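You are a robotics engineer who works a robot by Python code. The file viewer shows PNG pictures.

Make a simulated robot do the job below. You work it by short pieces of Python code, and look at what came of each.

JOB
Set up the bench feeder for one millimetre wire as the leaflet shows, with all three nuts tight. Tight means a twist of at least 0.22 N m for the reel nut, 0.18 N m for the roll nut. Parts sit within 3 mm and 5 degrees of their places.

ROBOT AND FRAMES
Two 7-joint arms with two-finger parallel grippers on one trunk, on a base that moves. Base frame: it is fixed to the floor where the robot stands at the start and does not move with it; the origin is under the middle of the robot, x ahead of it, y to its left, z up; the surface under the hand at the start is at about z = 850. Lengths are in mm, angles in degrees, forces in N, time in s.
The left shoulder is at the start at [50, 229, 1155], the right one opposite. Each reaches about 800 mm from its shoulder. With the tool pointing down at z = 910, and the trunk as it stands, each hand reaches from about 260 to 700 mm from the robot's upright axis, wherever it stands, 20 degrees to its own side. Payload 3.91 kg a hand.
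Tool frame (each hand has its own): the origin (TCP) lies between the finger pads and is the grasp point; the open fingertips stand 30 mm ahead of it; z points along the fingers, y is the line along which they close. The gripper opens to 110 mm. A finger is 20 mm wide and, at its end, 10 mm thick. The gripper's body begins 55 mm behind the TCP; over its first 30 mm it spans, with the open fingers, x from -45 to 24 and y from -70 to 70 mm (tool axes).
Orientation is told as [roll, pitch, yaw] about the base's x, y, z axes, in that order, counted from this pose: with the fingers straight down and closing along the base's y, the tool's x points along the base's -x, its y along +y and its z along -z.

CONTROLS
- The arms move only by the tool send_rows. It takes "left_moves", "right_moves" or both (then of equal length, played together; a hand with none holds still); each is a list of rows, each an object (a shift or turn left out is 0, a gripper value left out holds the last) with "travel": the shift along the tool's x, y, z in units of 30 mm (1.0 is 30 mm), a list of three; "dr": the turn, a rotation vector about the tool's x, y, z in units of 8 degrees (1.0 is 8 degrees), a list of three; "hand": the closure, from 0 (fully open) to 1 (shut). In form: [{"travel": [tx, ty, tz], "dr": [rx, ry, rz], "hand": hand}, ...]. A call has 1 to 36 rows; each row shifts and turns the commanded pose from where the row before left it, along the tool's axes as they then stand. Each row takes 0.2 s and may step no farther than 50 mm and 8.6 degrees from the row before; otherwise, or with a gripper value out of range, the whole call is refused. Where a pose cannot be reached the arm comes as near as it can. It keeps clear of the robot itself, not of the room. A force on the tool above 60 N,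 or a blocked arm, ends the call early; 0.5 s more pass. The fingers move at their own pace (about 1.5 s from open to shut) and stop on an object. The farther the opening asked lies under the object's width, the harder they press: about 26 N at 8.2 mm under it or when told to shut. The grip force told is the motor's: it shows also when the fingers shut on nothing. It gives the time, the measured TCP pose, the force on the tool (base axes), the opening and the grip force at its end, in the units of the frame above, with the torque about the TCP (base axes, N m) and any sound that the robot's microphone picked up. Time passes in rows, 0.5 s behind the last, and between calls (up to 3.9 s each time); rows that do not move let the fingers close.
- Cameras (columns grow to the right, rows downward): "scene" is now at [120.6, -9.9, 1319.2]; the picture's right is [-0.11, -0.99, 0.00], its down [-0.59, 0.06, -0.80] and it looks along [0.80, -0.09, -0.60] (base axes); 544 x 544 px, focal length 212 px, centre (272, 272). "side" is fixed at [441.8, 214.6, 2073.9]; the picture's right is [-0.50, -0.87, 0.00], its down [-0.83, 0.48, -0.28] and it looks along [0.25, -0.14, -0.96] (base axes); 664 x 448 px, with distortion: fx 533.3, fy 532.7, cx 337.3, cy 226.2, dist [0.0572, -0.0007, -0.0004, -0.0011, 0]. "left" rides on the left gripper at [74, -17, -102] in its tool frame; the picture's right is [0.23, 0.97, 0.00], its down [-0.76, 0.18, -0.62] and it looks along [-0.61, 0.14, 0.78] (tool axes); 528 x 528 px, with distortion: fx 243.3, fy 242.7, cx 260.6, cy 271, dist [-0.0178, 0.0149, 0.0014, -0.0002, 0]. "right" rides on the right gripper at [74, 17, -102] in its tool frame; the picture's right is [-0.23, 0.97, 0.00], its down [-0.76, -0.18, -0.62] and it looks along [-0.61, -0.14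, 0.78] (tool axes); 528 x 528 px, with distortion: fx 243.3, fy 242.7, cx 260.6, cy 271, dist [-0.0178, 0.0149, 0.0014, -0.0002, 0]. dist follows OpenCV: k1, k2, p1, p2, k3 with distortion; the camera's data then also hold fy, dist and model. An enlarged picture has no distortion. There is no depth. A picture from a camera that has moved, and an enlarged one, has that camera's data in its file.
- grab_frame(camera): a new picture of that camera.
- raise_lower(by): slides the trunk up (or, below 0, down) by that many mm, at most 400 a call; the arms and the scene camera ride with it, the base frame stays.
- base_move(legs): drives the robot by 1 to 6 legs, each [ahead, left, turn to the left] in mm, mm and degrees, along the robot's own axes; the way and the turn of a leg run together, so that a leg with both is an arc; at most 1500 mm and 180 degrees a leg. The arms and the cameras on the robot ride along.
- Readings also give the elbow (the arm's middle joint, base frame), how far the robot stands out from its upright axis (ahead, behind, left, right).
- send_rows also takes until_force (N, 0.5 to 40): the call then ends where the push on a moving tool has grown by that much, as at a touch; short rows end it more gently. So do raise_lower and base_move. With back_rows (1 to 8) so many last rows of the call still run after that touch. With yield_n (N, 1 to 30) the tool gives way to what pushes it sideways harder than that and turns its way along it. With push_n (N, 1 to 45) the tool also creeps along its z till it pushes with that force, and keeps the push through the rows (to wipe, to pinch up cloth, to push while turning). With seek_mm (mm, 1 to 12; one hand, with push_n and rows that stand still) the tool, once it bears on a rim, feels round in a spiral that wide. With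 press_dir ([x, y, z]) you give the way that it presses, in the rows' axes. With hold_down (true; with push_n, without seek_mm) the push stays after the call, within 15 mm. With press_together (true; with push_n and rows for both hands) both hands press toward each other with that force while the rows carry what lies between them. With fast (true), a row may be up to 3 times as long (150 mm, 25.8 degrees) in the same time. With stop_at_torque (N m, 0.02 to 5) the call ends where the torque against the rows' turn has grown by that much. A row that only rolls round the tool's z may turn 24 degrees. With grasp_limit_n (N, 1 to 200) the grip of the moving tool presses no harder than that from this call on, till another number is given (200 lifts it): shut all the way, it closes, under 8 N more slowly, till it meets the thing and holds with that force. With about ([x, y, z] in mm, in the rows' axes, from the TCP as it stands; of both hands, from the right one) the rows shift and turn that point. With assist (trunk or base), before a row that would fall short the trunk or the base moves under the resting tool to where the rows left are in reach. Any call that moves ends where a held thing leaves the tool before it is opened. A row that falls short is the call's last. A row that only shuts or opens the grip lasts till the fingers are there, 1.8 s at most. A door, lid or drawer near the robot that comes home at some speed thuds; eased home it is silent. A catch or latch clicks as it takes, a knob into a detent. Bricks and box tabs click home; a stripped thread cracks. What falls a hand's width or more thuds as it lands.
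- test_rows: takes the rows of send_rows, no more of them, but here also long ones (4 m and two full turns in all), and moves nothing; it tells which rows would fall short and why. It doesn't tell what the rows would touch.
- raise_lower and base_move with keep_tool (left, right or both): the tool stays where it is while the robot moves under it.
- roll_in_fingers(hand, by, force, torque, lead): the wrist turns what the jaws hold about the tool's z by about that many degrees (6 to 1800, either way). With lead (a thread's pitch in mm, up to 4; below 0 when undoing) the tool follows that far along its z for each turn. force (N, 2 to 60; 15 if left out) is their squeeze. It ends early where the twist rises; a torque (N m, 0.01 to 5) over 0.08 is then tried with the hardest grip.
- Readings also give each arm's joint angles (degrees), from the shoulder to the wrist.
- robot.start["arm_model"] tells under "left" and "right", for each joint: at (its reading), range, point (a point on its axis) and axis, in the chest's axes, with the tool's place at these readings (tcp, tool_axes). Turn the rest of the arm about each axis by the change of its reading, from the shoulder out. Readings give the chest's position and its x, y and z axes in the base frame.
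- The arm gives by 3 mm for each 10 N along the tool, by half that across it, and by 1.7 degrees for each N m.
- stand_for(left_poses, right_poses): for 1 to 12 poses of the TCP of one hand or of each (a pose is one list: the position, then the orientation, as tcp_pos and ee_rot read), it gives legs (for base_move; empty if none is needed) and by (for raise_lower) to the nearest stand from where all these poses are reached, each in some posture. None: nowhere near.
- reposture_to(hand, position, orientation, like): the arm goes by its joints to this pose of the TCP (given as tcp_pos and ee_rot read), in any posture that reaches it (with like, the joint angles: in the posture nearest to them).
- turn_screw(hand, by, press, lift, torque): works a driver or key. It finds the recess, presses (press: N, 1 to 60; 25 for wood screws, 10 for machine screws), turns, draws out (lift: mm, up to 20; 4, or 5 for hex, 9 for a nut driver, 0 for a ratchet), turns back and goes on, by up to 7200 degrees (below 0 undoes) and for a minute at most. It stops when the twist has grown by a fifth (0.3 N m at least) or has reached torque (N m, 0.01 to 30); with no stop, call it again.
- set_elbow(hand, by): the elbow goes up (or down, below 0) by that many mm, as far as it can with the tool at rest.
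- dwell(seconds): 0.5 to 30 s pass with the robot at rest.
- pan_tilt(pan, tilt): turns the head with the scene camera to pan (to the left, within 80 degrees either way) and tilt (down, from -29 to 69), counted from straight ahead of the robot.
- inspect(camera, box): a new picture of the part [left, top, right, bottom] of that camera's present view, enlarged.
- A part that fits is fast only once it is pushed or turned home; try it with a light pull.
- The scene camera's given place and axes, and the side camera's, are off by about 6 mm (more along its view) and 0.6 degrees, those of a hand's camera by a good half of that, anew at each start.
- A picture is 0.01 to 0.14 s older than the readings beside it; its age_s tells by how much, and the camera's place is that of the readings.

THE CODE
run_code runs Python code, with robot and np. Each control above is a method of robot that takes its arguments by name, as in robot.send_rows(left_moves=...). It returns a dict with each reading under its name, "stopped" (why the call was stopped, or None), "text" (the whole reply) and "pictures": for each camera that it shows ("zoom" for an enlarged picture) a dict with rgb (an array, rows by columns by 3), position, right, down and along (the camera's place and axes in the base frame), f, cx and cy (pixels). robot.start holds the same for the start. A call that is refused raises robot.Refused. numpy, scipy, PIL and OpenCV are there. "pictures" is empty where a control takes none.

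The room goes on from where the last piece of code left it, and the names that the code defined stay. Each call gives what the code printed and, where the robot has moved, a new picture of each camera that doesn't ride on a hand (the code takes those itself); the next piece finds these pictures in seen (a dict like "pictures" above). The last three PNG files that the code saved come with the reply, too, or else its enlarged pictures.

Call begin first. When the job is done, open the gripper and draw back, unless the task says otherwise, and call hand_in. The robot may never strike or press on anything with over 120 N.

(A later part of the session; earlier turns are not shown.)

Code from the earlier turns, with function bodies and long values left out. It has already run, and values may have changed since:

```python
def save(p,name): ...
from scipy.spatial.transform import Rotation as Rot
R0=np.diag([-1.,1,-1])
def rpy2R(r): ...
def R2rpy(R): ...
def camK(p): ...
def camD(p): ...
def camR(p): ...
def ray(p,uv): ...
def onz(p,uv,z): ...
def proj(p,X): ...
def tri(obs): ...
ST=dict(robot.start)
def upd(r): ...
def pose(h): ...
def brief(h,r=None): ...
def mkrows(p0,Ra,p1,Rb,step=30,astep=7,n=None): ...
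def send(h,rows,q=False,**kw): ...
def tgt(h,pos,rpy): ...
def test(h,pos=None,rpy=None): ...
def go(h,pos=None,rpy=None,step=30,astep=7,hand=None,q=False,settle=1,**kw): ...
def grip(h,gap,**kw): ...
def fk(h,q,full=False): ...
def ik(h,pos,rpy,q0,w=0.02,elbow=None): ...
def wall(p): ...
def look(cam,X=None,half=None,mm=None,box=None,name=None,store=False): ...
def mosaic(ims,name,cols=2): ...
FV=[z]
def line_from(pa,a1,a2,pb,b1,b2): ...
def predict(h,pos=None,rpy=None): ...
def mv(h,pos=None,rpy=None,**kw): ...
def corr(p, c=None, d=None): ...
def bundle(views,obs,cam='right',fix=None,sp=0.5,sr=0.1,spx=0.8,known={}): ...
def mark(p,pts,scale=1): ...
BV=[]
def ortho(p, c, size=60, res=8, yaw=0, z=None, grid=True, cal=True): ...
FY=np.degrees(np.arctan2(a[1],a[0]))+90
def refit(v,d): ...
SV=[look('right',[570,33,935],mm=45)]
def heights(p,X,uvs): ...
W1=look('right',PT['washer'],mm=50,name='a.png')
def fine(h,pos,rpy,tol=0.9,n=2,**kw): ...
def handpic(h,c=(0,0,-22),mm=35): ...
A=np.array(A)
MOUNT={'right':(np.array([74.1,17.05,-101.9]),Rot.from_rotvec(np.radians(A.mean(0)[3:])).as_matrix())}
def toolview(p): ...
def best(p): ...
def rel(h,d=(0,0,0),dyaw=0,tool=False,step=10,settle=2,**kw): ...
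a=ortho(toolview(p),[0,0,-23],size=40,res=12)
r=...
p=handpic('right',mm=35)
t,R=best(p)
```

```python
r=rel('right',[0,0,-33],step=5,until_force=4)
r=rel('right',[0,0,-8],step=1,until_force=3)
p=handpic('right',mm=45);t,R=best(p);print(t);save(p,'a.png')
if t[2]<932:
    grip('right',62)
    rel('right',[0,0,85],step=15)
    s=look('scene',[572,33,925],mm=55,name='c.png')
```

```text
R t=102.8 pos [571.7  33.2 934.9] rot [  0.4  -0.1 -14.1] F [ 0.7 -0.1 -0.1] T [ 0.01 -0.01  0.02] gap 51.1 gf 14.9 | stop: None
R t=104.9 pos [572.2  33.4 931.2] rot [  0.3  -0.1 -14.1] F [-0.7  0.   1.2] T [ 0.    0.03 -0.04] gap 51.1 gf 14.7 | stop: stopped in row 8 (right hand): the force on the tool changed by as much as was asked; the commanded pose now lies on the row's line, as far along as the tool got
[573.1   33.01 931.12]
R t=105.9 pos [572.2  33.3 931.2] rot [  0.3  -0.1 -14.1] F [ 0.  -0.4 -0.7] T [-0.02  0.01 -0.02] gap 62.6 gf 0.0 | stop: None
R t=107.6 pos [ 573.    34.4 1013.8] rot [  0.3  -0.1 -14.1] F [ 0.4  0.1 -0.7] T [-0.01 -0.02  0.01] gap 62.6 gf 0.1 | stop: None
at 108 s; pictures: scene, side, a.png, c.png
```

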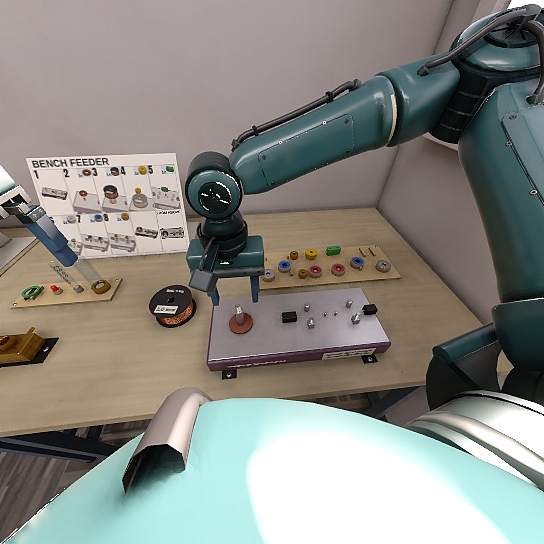

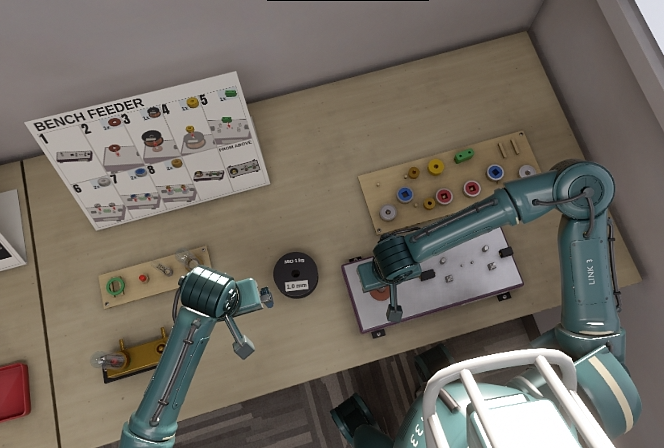

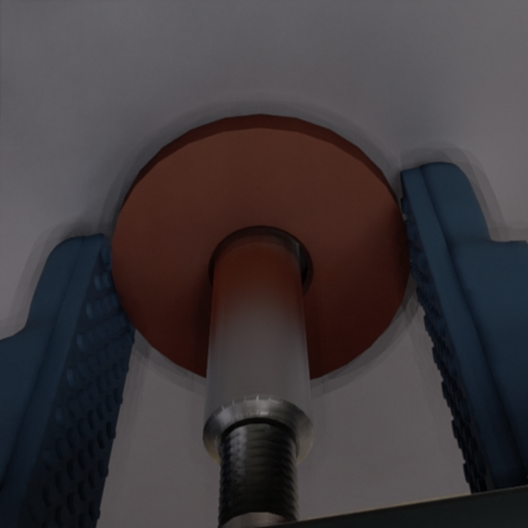

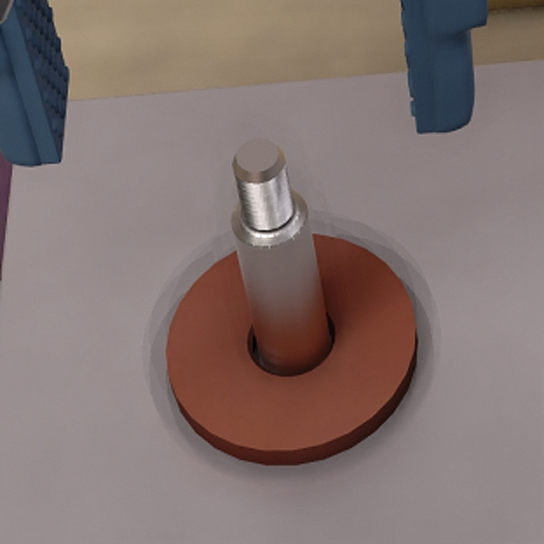

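```python
print(predict('left',[560,470,1130],[0,0,-14]))
mv('left',[560,470,1130],[0,0,-14]);print(ST['left_elbow'],ST['stands out'])
print(predict('right',[695,178,1000],[0,0,FY]));print(test('right',[695,178,1000],[0,0,FY]))
mv('right',[600,70,1040],[0,0,FY],hand=0)
mv('right',[695,178,1000],[0,0,FY],settle=3);print(ST['right_joint angles'],ST['right_elbow'])
RV=[look('right',[695,178,890],mm=75,name='a.png')]
s=look('scene',[695,178,880],mm=70,name='c.png')
```

```text
(np.float64(1055.5125566466875), np.float64(0.0058687178164270925), array([ 128.03,   78.03, -100.62,  110.38,  107.3 , -112.  ,   21.11]))
L t=109.7 pos [ 559.5  471.2 1130.5] rot [  0.   -0.1 -14.1] F [ 0.2 -0.4 -0.4] T [-0.03  0.04  0.01] gap 109.9 gf 0.0 | stop: None
[324.0, 612.5, 1196.5] [417.0, 295.0, 590.0, 395.0]
(np.float64(333.6079657823807), np.float64(0.0052397325473517616), array([ 106.64,   -8.5 , -109.69,   60.41,  115.59,  -79.89,   77.71]))
every row is in reach
R t=110.7 pos [ 599.4   70.8 1041.9] rot [ -0.2  -0.1 -14.1] F [ 0.  -0.5  0.3] T [ 0.01 -0.01 -0.02] gap 109.4 gf 0.0 | stop: None
R t=112.4 pos [694.1 176.4 999.9] rot [ -0.2  -0.1 -14. ] F [0.3 1.  0.3] T [-0.01  0.04 -0.03] gap 109.4 gf 0.1 | stop: None
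[106.2, -8.5, -109.2, 60.3, 114.9, -80.3, 77.9] [548.6, -77.3, 1230.4]
at 112 s; pictures: scene, side, a.png, c.png
```

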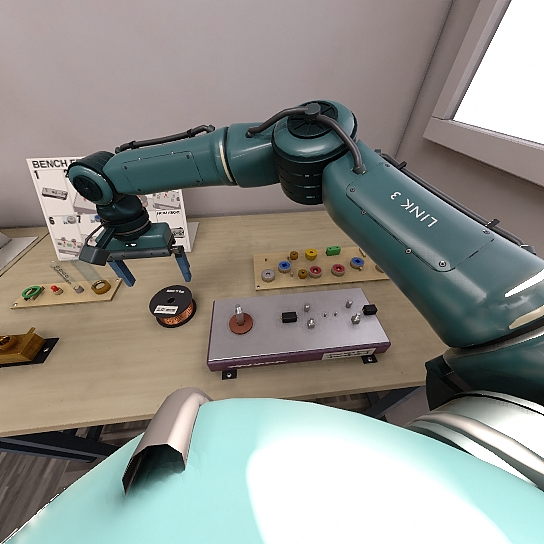

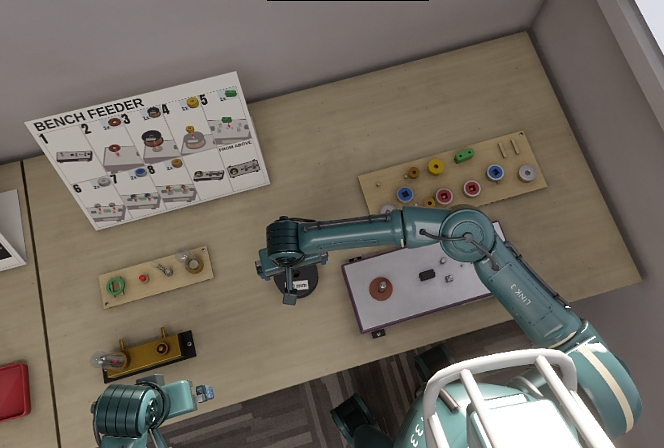

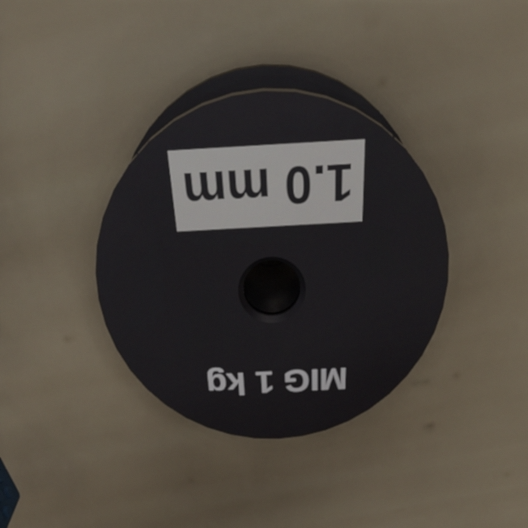

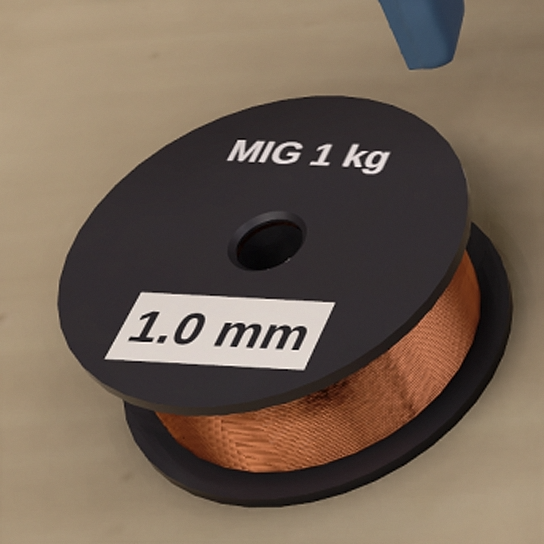

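```python
mv('right',[695,178,990],[0,0,60],settle=3)
RV.append(look('right',[695,178,890],mm=75,name='a.png'))
mv('right',[695,178,990],[0,0,-24],settle=3)
RV.append(look('right',[695,178,890],mm=75,name='b.png'))
```

```text
R t=115.3 pos [695.4 179.  990.7] rot [ 0.2 -0.1 60. ] F [-0.6  0.4  0.5] T [-0.04  0.05 -0.01] gap 109.4 gf 0.1 | stop: None
R t=118.6 pos [694.5 176.2 989.1] rot [  0.   -0.1 -23.8] F [-0.3  0.2 -0.7] T [-0.01 -0.01  0.01] gap 109.4 gf 0.0 | stop: None
at 119 s; pictures: scene, side, a.png, b.png
```

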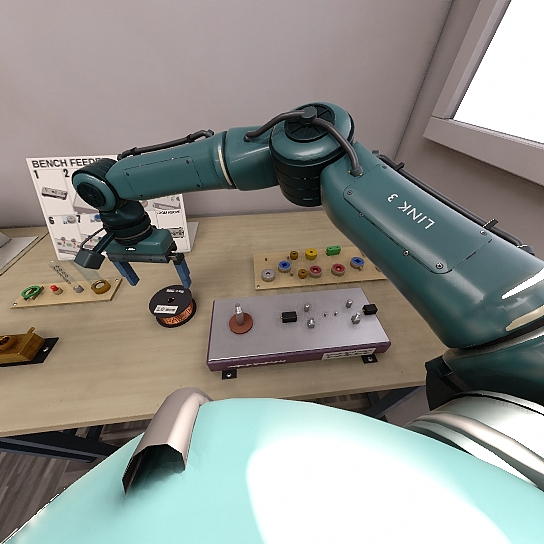

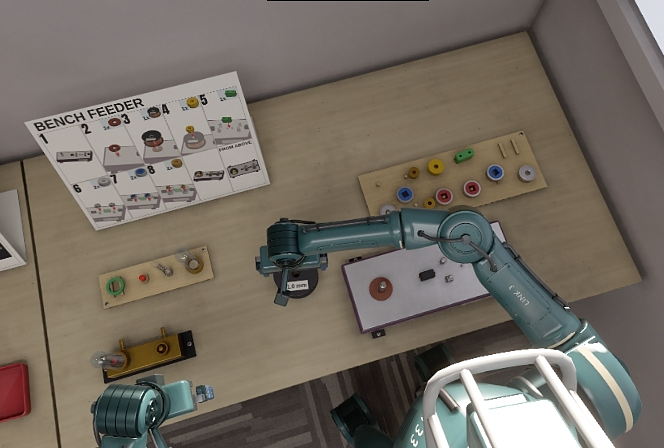

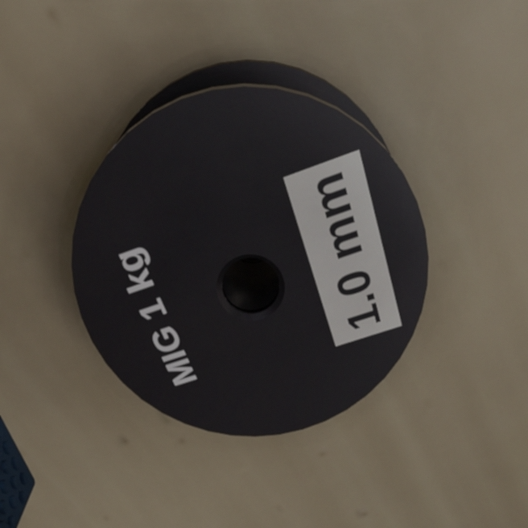

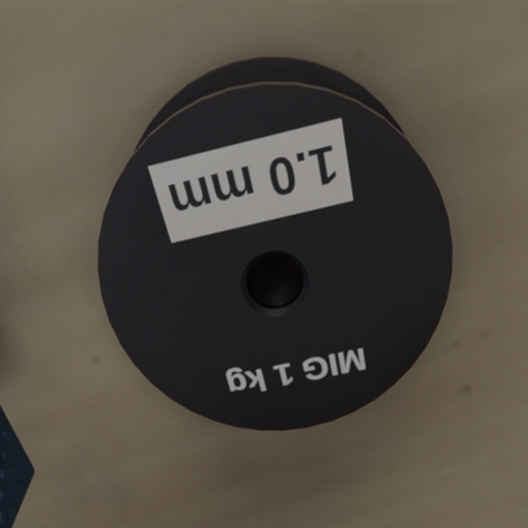

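```python
L={'frontR':[(167,150.5),(360,149.5),(148,166.5)],'frontL':[(365.5,139),(401.5,326),(342,118)],'backL':[(362,221.5),(335,346.5),(353.5,200)],'backR':[(176.5,231.5),(283.5,177.5),(171,243)],'hole':[(272,289.5),(251,287),(275,283)]}
LP={}
for k,v in L.items():
    LP[k],e=tri([(corr(a),b) for a,b in zip(RV,v)]);print(k,LP[k],np.round(e,2))
a=LP['frontR']+LP['backR']-LP['frontL']-LP['backL'];RY=np.degrees(np.arctan2(a[1],a[0]))+90;print(RY)
zt=np.mean([LP[k][2] for k in LP if k!='hole'])
mosaic([ortho(RV[2],LP['hole'],z=zt,size=120,res=5,yaw=RY),ortho(RV[1],LP['hole'],z=zt,size=120,res=5,yaw=RY)],'a.png')
mosaic([ortho(RV[2],LP['hole'],z=853,size=120,res=5,yaw=RY),ortho(RV[1],LP['hole'],z=853,size=120,res=5,yaw=RY)],'b.png')
```

```text
frontR [655.03 171.81 896.51] [0.68 0.71 0.44]
frontL [675.57 217.76 896.64] [0.6  0.46 0.38]
backL [694.03 209.5  896.41] [0.66 0.35 0.47]
backR [673.47 163.51 896.51] [0.64 0.55 0.35]
hole [700.21 179.25 895.29] [0.67 0.56 0.37]
-24.08183904136743
at 119 s; pictures: a.png, b.png
```

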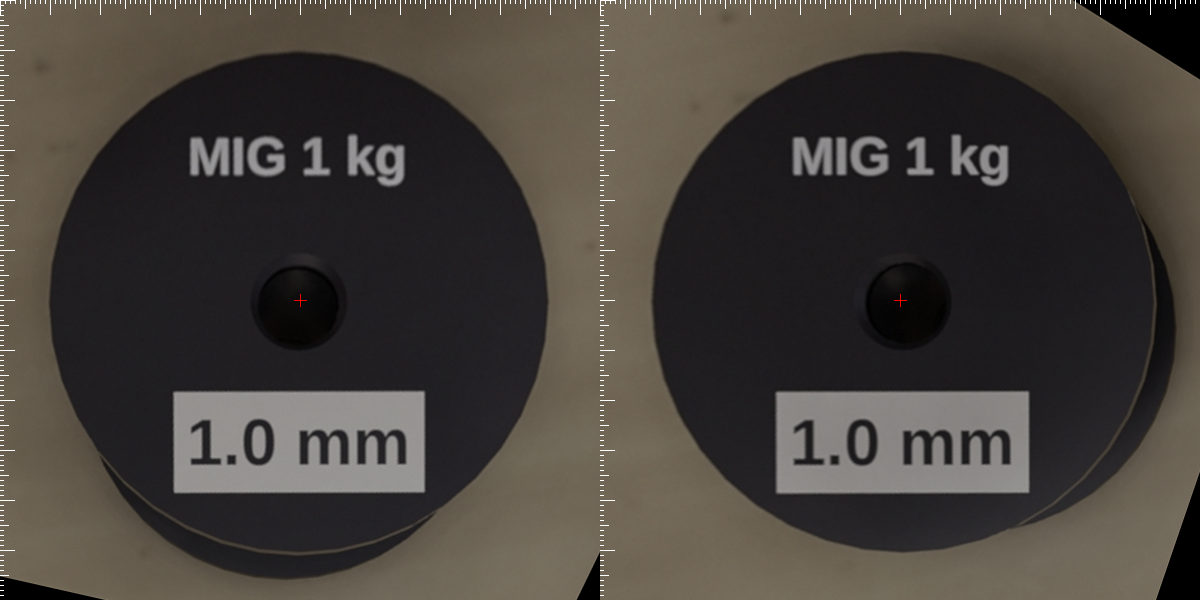

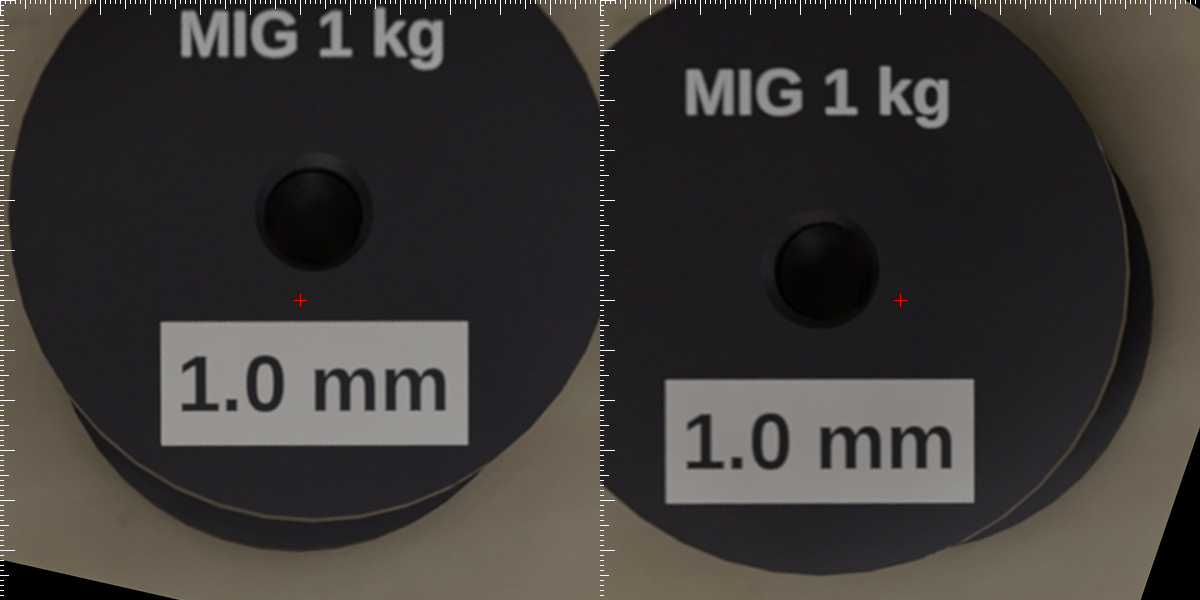

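```python
def align(h,pos,rpy,n=2,tol=0.5,step=10):
    # go to a pose using the better (camera + reading) estimate of the hand's place
    for i in range(n+1):
        p=look(h);t,R=best(p)
        Rb=rpy2R(rpy);d=np.array(pos,float)-t;ang=np.degrees(np.linalg.norm(Rot.from_matrix(R.T@Rb).as_rotvec()))
        if (np.linalg.norm(d)<tol and ang<0.25) or i==n: break
        g=1.0 if np.linalg.norm(d)>3 else 0.7
        r=send(h,mkrows(t,R,t+g*d,Rb,step)+[{}]*2,q=True)
        if r['stopped']: print(r['stopped']);break
    print('at',t,R2rpy(R));return t,R
align('right',[700,179.2,935],[0,0,RY],n=3)
p=handpic('right',c=(0,0,-38),mm=70);t,R=best(p)
mosaic([ortho(toolview(p),[0,0,896.4-t[2]],size=130,res=5)],'a.png',1)
r=rel('right',[0,0,-45],step=5,until_force=4)
if not r['stopped']:
    r=rel('right',[0,0,-11],step=1,until_force=3)
p=handpic('right',c=(0,0,0),mm=70);t,R=best(p);print(t);save(p,'b.png')
s=look('scene',[700,179,880],mm=70,name='c.png')
```

```text
at [700.5  179.07 935.28] [ -0.01   0.4  -23.78]
R t=124.3 pos [699.6 179.3 889.7] rot [  0.1   0.4 -23.8] F [-0.1 -0.2 -0.2] T [0.01 0.01 0.03] gap 109.4 gf 0.1 | stop: None
R t=127.1 pos [701.2 180.5 880.4] rot [ -0.1   0.3 -23.8] F [ 1.1 -0.3  2.8] T [-0.06 -0.06  0.  ] gap 109.3 gf 0.0 | stop: None
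[702.21 180.45 879.1 ]
at 127 s; pictures: scene, side, a.png, b.png, c.png
```

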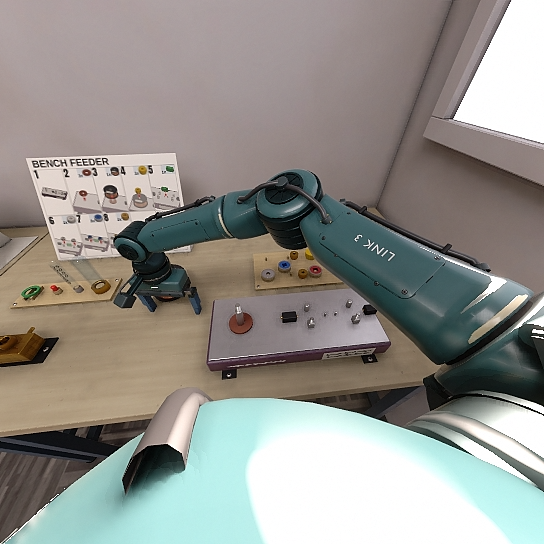

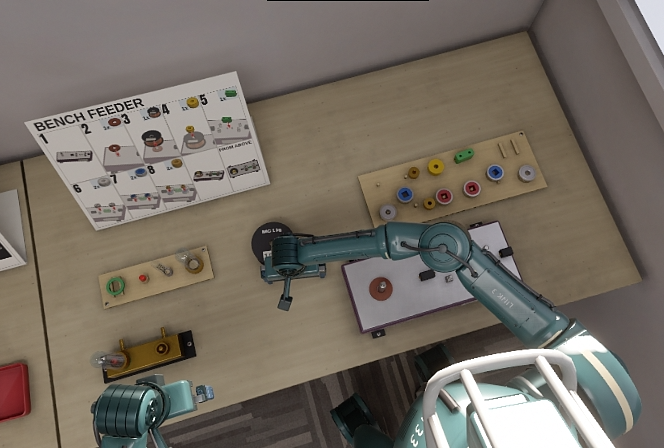

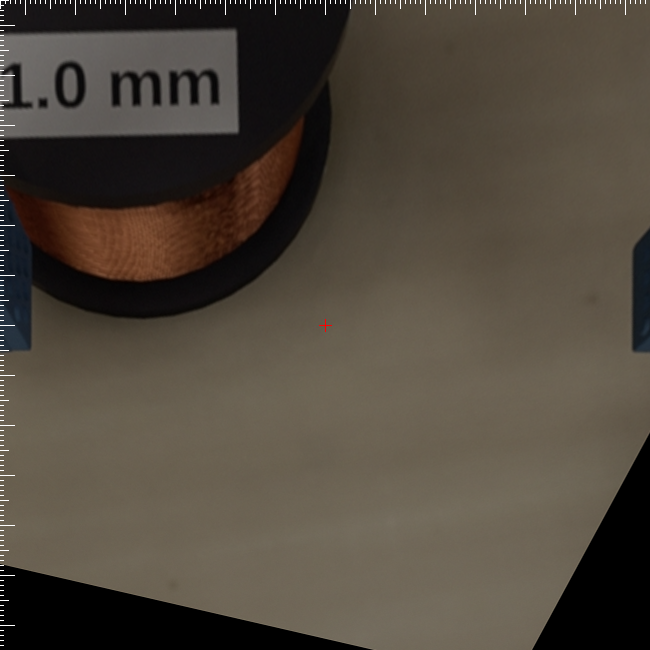

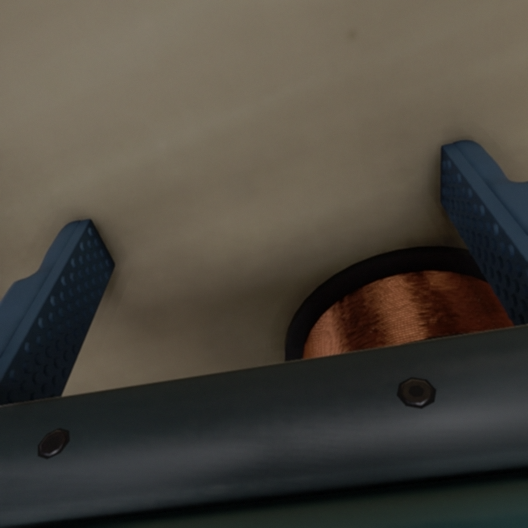

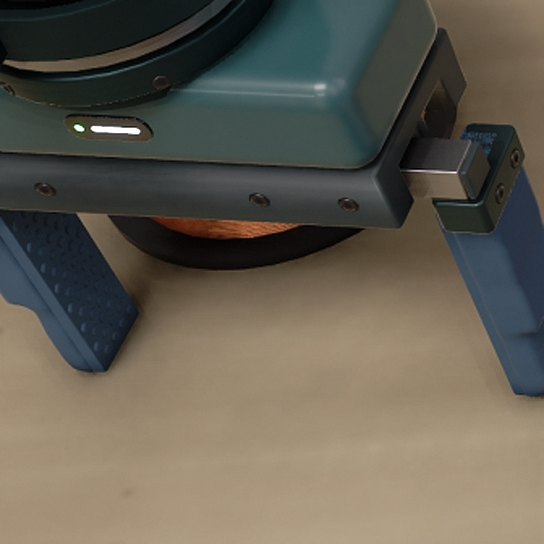

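```python
rel('right',[0,0,105],step=15)
p=look('right',name='a.png')
s=look('scene',[740,200,880],mm=130,name='b.png')
s2=look('side',box=[150,150,400,320],name='c.png')
print(ST['right_joint angles'],ST['right_elbow'])
```

```text
R t=129.0 pos [701.  179.7 983.7] rot [  0.    0.4 -23.7] F [-0.7  0.   0.1] T [ 0.01 -0.02 -0.06] gap 109.4 gf 0.1 | stop: None
[104.5, -9.9, -110.7, 57.4, 115.4, -79.2, 85.9] [544.7, -74.8, 1221.2]
at 129 s; pictures: scene, side, a.png, b.png, c.png
```

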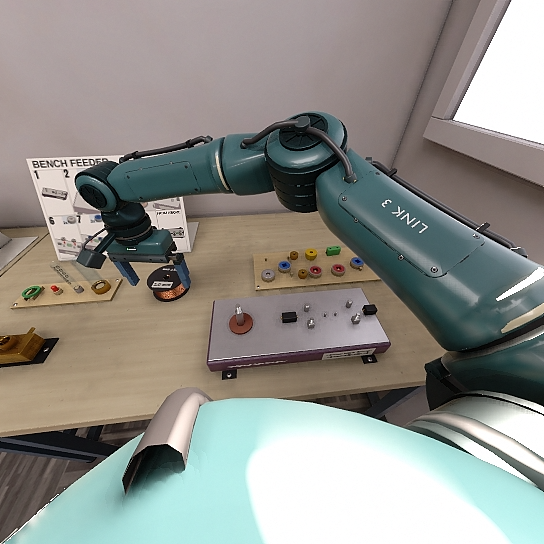

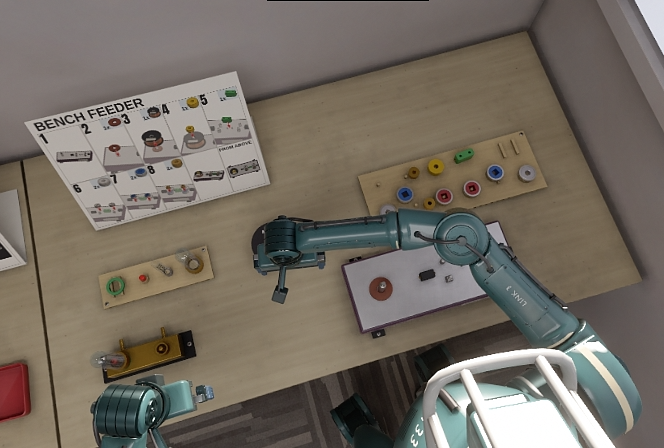

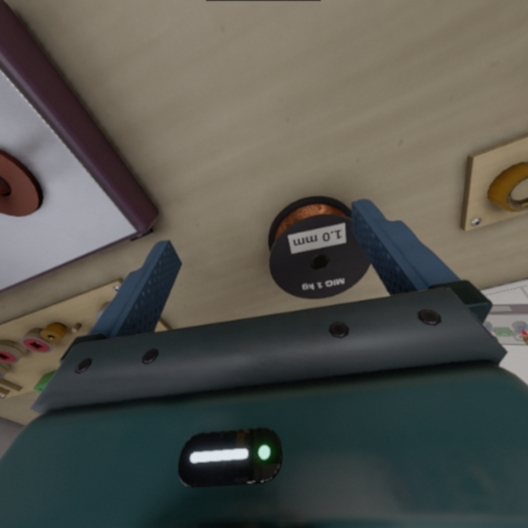

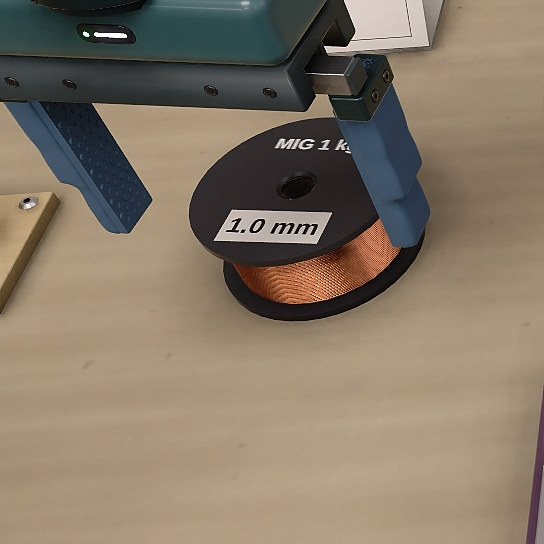

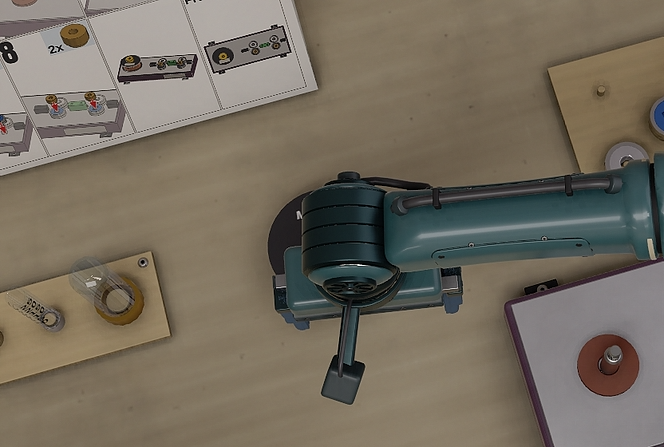

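```python
Xr=onz(corr(p),(319,262),896.4);print(Xr)
mv('right',[700,70,1040],[0,0,-22])
r=upd(robot.base_move(legs=[[30,120,0]])); brief('right');print(ST['robot x, y, heading'],ST['chest position'])
mv('right',[Xr[0],Xr[1],980],[0,0,-22],settle=3);print(ST['right_joint angles'],ST['right_elbow'])
p=look('right',Xr,mm=70);t,R=best(p);print(t)
mosaic([ortho(p,Xr,size=130,res=5,yaw=-22)],'a.png',1)
```

```text
[787.03 187.16 896.4 ]
R t=130.6 pos [ 699.2   66.6 1039.9] rot [  0.3  -0.2 -22.1] F [0.  0.5 0. ] T [ 0.02 -0.02 -0.02] gap 109.4 gf 0.0 | stop: None
R t=132.6 pos [ 728.5  185.2 1039.9] rot [  0.3  -0.2 -22.1] F [ 0.   0.8 -0.7] T [-0.02 -0.01 -0.02] gap 109.4 gf 0.0 | stop: None
[233.5, 198.6, -0.1] [232.7, 200.9, 1153.3]
R t=133.8 pos [787.3 188.2 979.6] rot [  0.1  -0.1 -22.1] F [ 0.1  0.6 -0.4] T [-0.05  0.    0.03] gap 109.4 gf 0.0 | stop: None
[103.5, 4.1, -112.0, 60.1, 112.5, -79.1, 73.2] [584.6, -34.1, 1217.8]
[787.17 188.55 979.86]
at 134 s; pictures: scene, side, a.png
```

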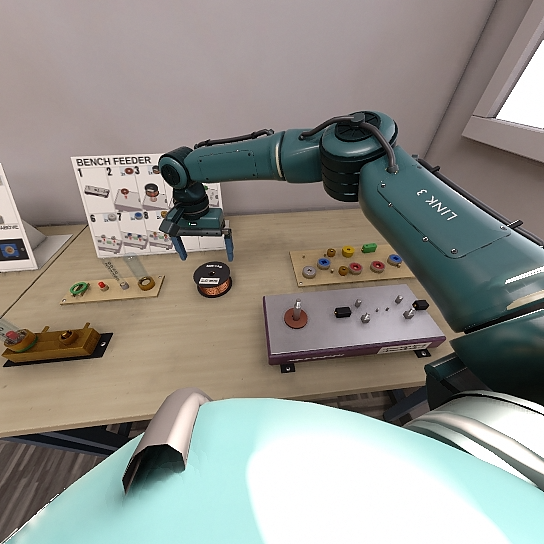

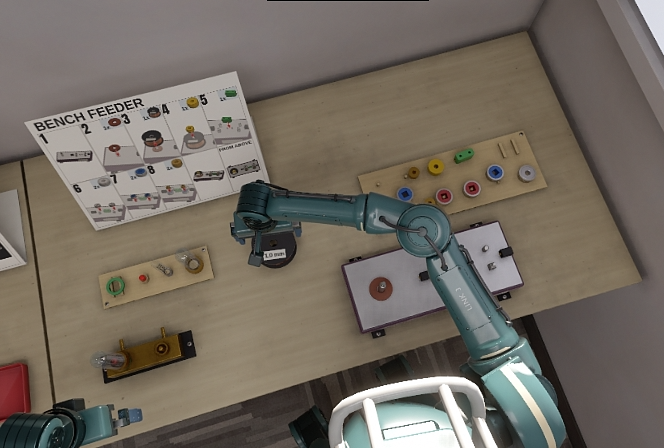

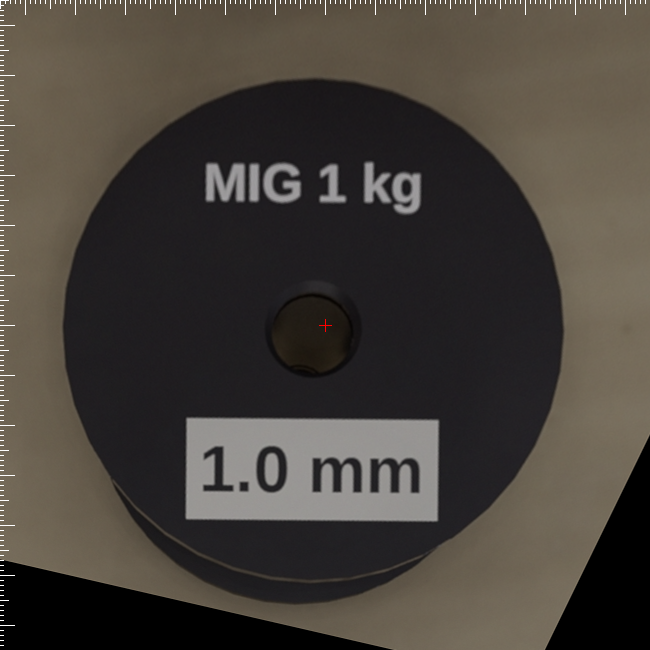

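```python
align('right',[787.2,189.6,937],[0,0,-22.5],n=2)
p=handpic('right',c=(0,0,-38),mm=70);t,R=best(p)
mosaic([ortho(toolview(p),[0,0,896.4-t[2]],size=130,res=5)],'a.png',1)
```

```text
at [786.06 189.84 937.3 ] [ -0.19  -0.06 -22.4 ]
at 136 s; pictures: scene, side, a.png
```

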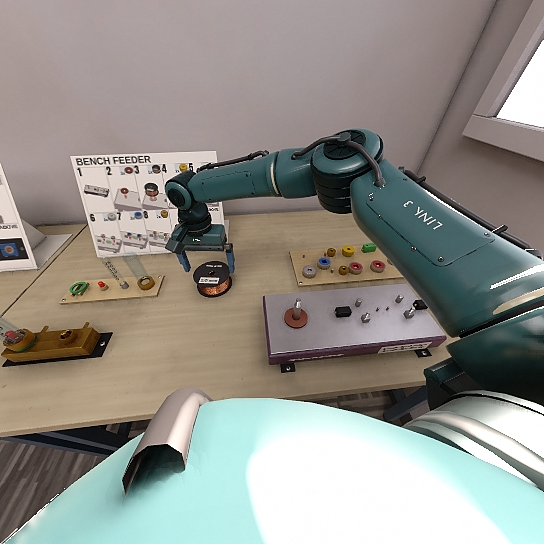

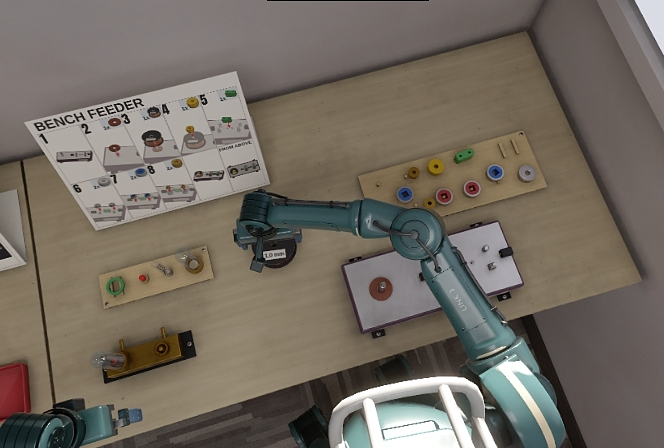

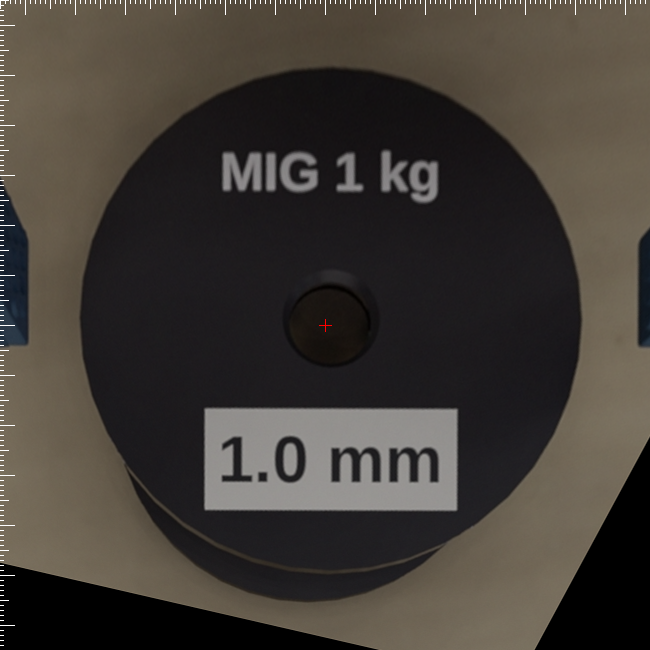

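```python
rel('right',[1.2,-1.1,0],tool=True)
r=rel('right',[0,0,-55.5],step=5,until_force=3)
p=handpic('right',c=(0,0,10),mm=65);t,R=best(p);print(t)
mosaic([ortho(toolview(p),[0,0,896.4-t[2]],size=130,res=5)],'a.png',1);save(p,'b.png')
```

```text
R t=136.8 pos [786.4 188.8 936.6] rot [ -0.2  -0.1 -22.4] F [-0.2  0.3  0.4] T [-0.01  0.   -0.03] gap 109.4 gf 0.0 | stop: None
R t=139.8 pos [786.3 185.8 882.6] rot [ -0.2  -0.1 -22.4] F [ 0.2  0.1 -0.3] T [ 0.01 -0.01 -0.01] gap 109.4 gf 0.0 | stop: None
[786.65 186.94 882.02]
at 140 s; pictures: scene, side, a.png, b.png
```

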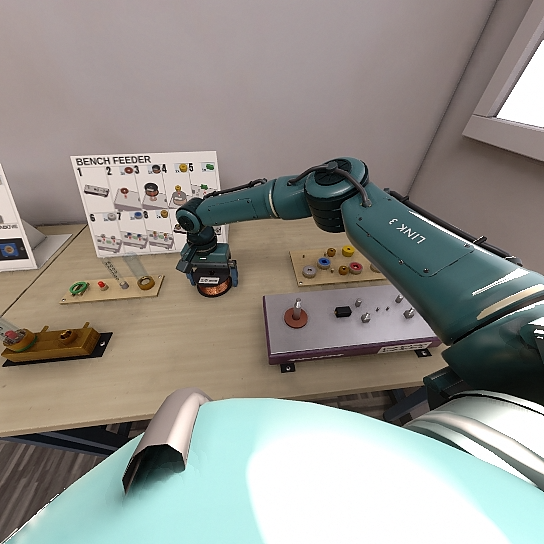

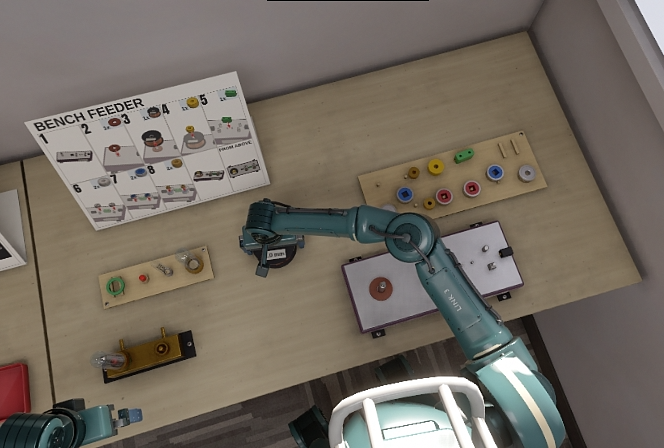

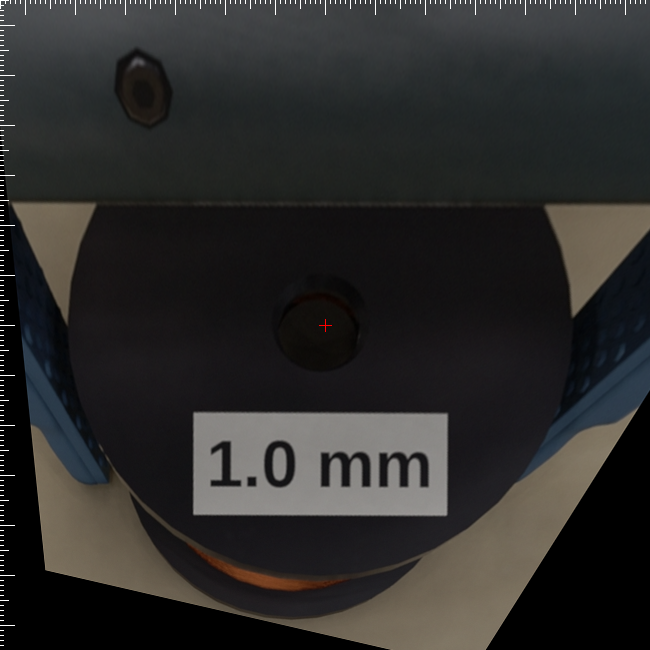

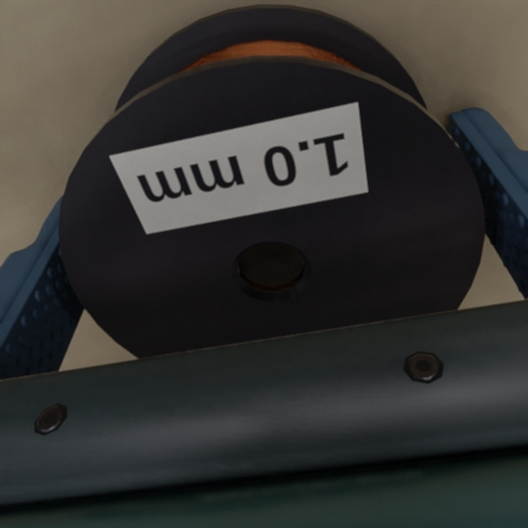

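```python
rel('right',[0.3,0.9,-0.8],tool=True)
send('right',[{'hand':1.0},{},{},{}],grasp_limit_n=200)
p=handpic('right',c=(0,0,10),mm=65);t,R=best(p);print(t);zreel=896.4-t[2]
a=ortho(toolview(p),[0,0,zreel],size=110,res=5)
rel('right',[0,0,20],step=4,settle=4)
p=handpic('right',c=(0,0,10),mm=65);t,R=best(p);print(t)
mosaic([a,ortho(toolview(p),[0,0,zreel],size=110,res=5)],'a.png')
s=look('scene',t-[0,0,10],mm=75,name='c.png')
```

```text
R t=141.3 pos [786.9 188.6 880.9] rot [ -0.1  -0.1 -22.4] F [0.  0.3 0.5] T [ 0.   -0.04 -0.01] gap 109.4 gf 0.1 | stop: None
R t=142.4 pos [786.8 188.9 881.2] rot [ -0.1  -0.1 -22.3] F [-1.2  1.4  0.7] T [-0.08 -0.39  0.05] gap 99.9 gf 26.4 | stop: None
[787.82 188.14 880.7 ]
R t=144.3 pos [789.5 189.  900.3] rot [ -0.1   0.  -22.4] F [  0.1   0.3 -10.4] T [-0.02  0.    0.01] gap 99.9 gf 26.0 | stop: None
[789.34 190.04 899.85]
at 144 s; pictures: scene, side, a.png, c.png
```

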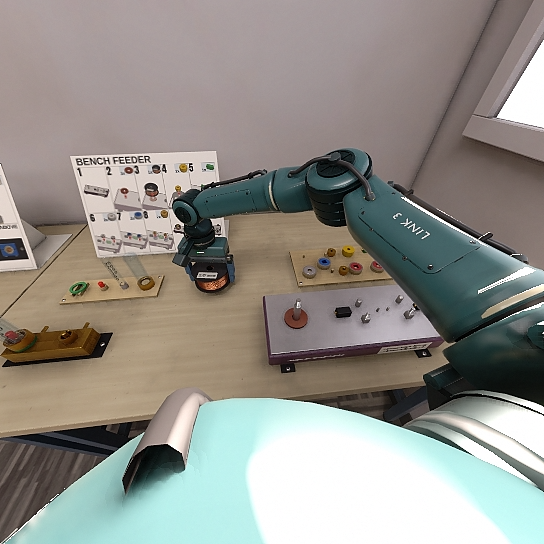

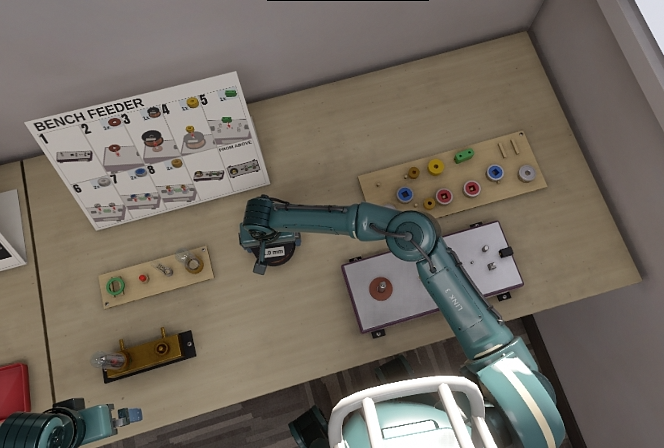

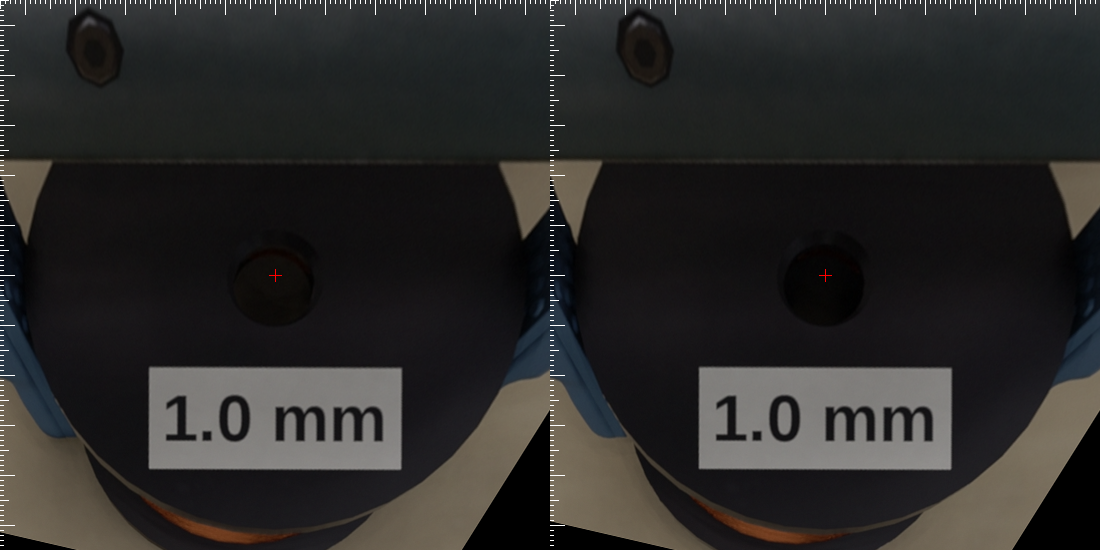

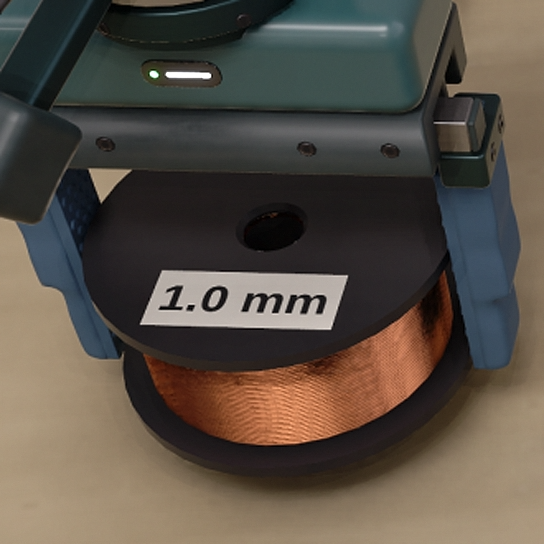

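```python
mv('right',[787,189,1025],[0,0,-22.4],step=12)
mv('right',[572.6,33.2,1025],[0,0,FY],step=16,settle=3);print(ST['right_joint angles'],ST['right_elbow'])
t,R=align('right',[572.6,33.2,1006],[0,0,FY],n=3,step=5)
p=handpic('right',c=(0,0,10),mm=65)
mosaic([ortho(toolview(p),[0,0,zreel],size=110,res=5)],'a.png',1)
s=look('scene',t-[0,0,30],mm=85,name='c.png')
```

```text
R t=147.4 pos [ 785.1  186.8 1024. ] rot [ -0.1   0.  -22.4] F [  0.    0.3 -11.3] T [ 0.01  0.   -0.01] gap 99.9 gf 25.3 | stop: None
R t=151.5 pos [ 572.2   34.5 1025.6] rot [  0.7   0.4 -14.4] F [ -0.2   0.9 -10.4] T [ 0.03 -0.05 -0.04] gap 99.9 gf 25.6 | stop: None
[124.5, 47.7, -115.0, 128.4, 109.3, -77.2, 87.8] [468.4, -245.4, 1271.4]
at [ 572.05   33.04 1007.24] [  0.23  -0.28 -14.21]
at 154 s; pictures: scene, side, a.png, c.png
```

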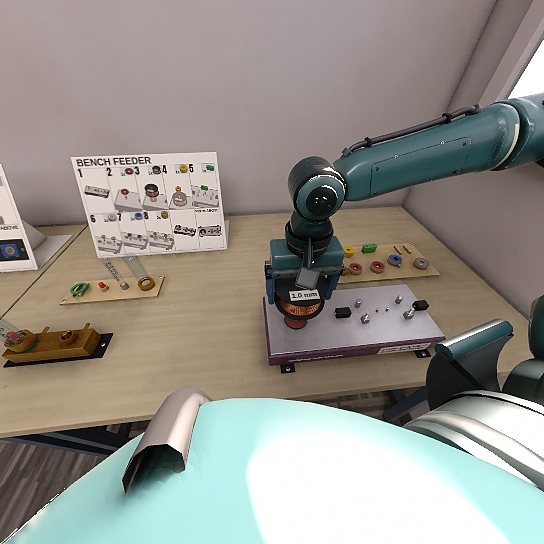

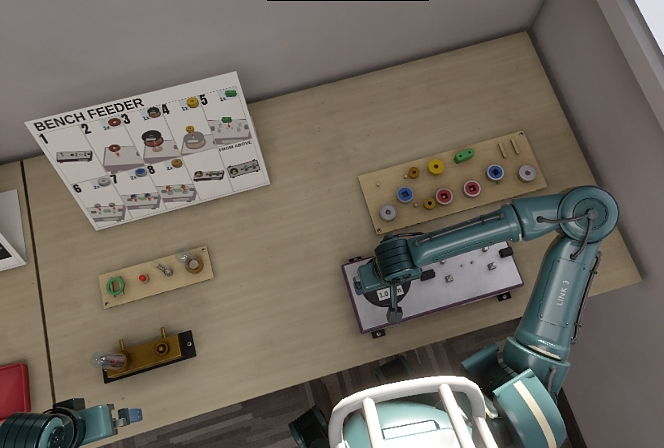

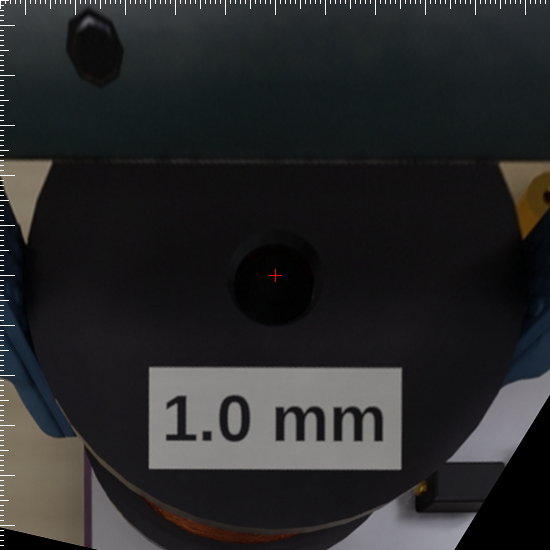

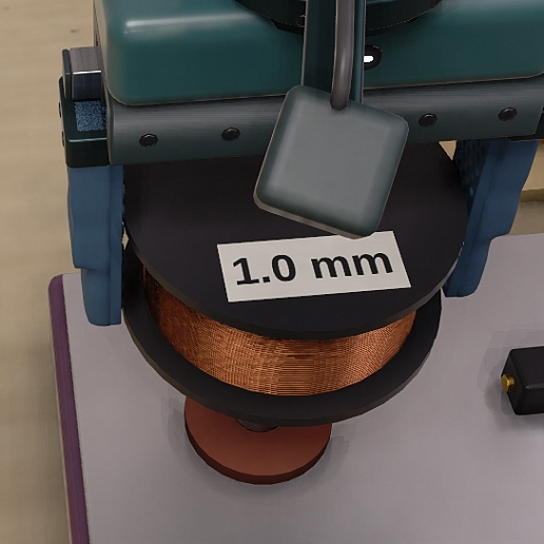

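```python
rel('right',[0.4,0.1,0])
for dz,st in((-18,3),(-16,2),(-30,4)):
    r=rel('right',[0,0,dz],step=st,until_force=5,settle=3)
    if r['stopped']: break
p=handpic('right',c=(0,0,10),mm=65);t,R=best(p);print(t)
mosaic([ortho(toolview(p),[0,0,zreel],size=110,res=5)],'a.png',1)
s=look('scene',t-[0,0,20],mm=85,name='c.png')
```

```text
R t=155.0 pos [ 571.3   32.3 1008.8] rot [  0.2  -0.2 -14.1] F [ -0.5   0.3 -10.7] T [ 0.01  0.   -0.02] gap 99.9 gf 26.0 | stop: None
R t=157.0 pos [573.6  33.4 989.3] rot [  0.2  -0.2 -14.1] F [ -0.8  -0.3 -10.4] T [0.   0.01 0.03] gap 99.9 gf 25.6 | stop: None
R t=159.4 pos [572.8  33.1 971.3] rot [  0.2  -0.3 -14.1] F [ 0.4 -0.2 -9.5] T [ 0.   -0.02  0.01] gap 99.9 gf 26.1 | stop: None
R t=161.8 pos [573.3  32.6 944. ] rot [  0.2  -0.2 -14.1] F [ -0.4  -0.5 -10.1] T [-0.03  0.02  0.01] gap 99.9 gf 25.4 | stop: None
[572.97  32.81 943.75]
at 162 s; pictures: scene, side, a.png, c.png
```

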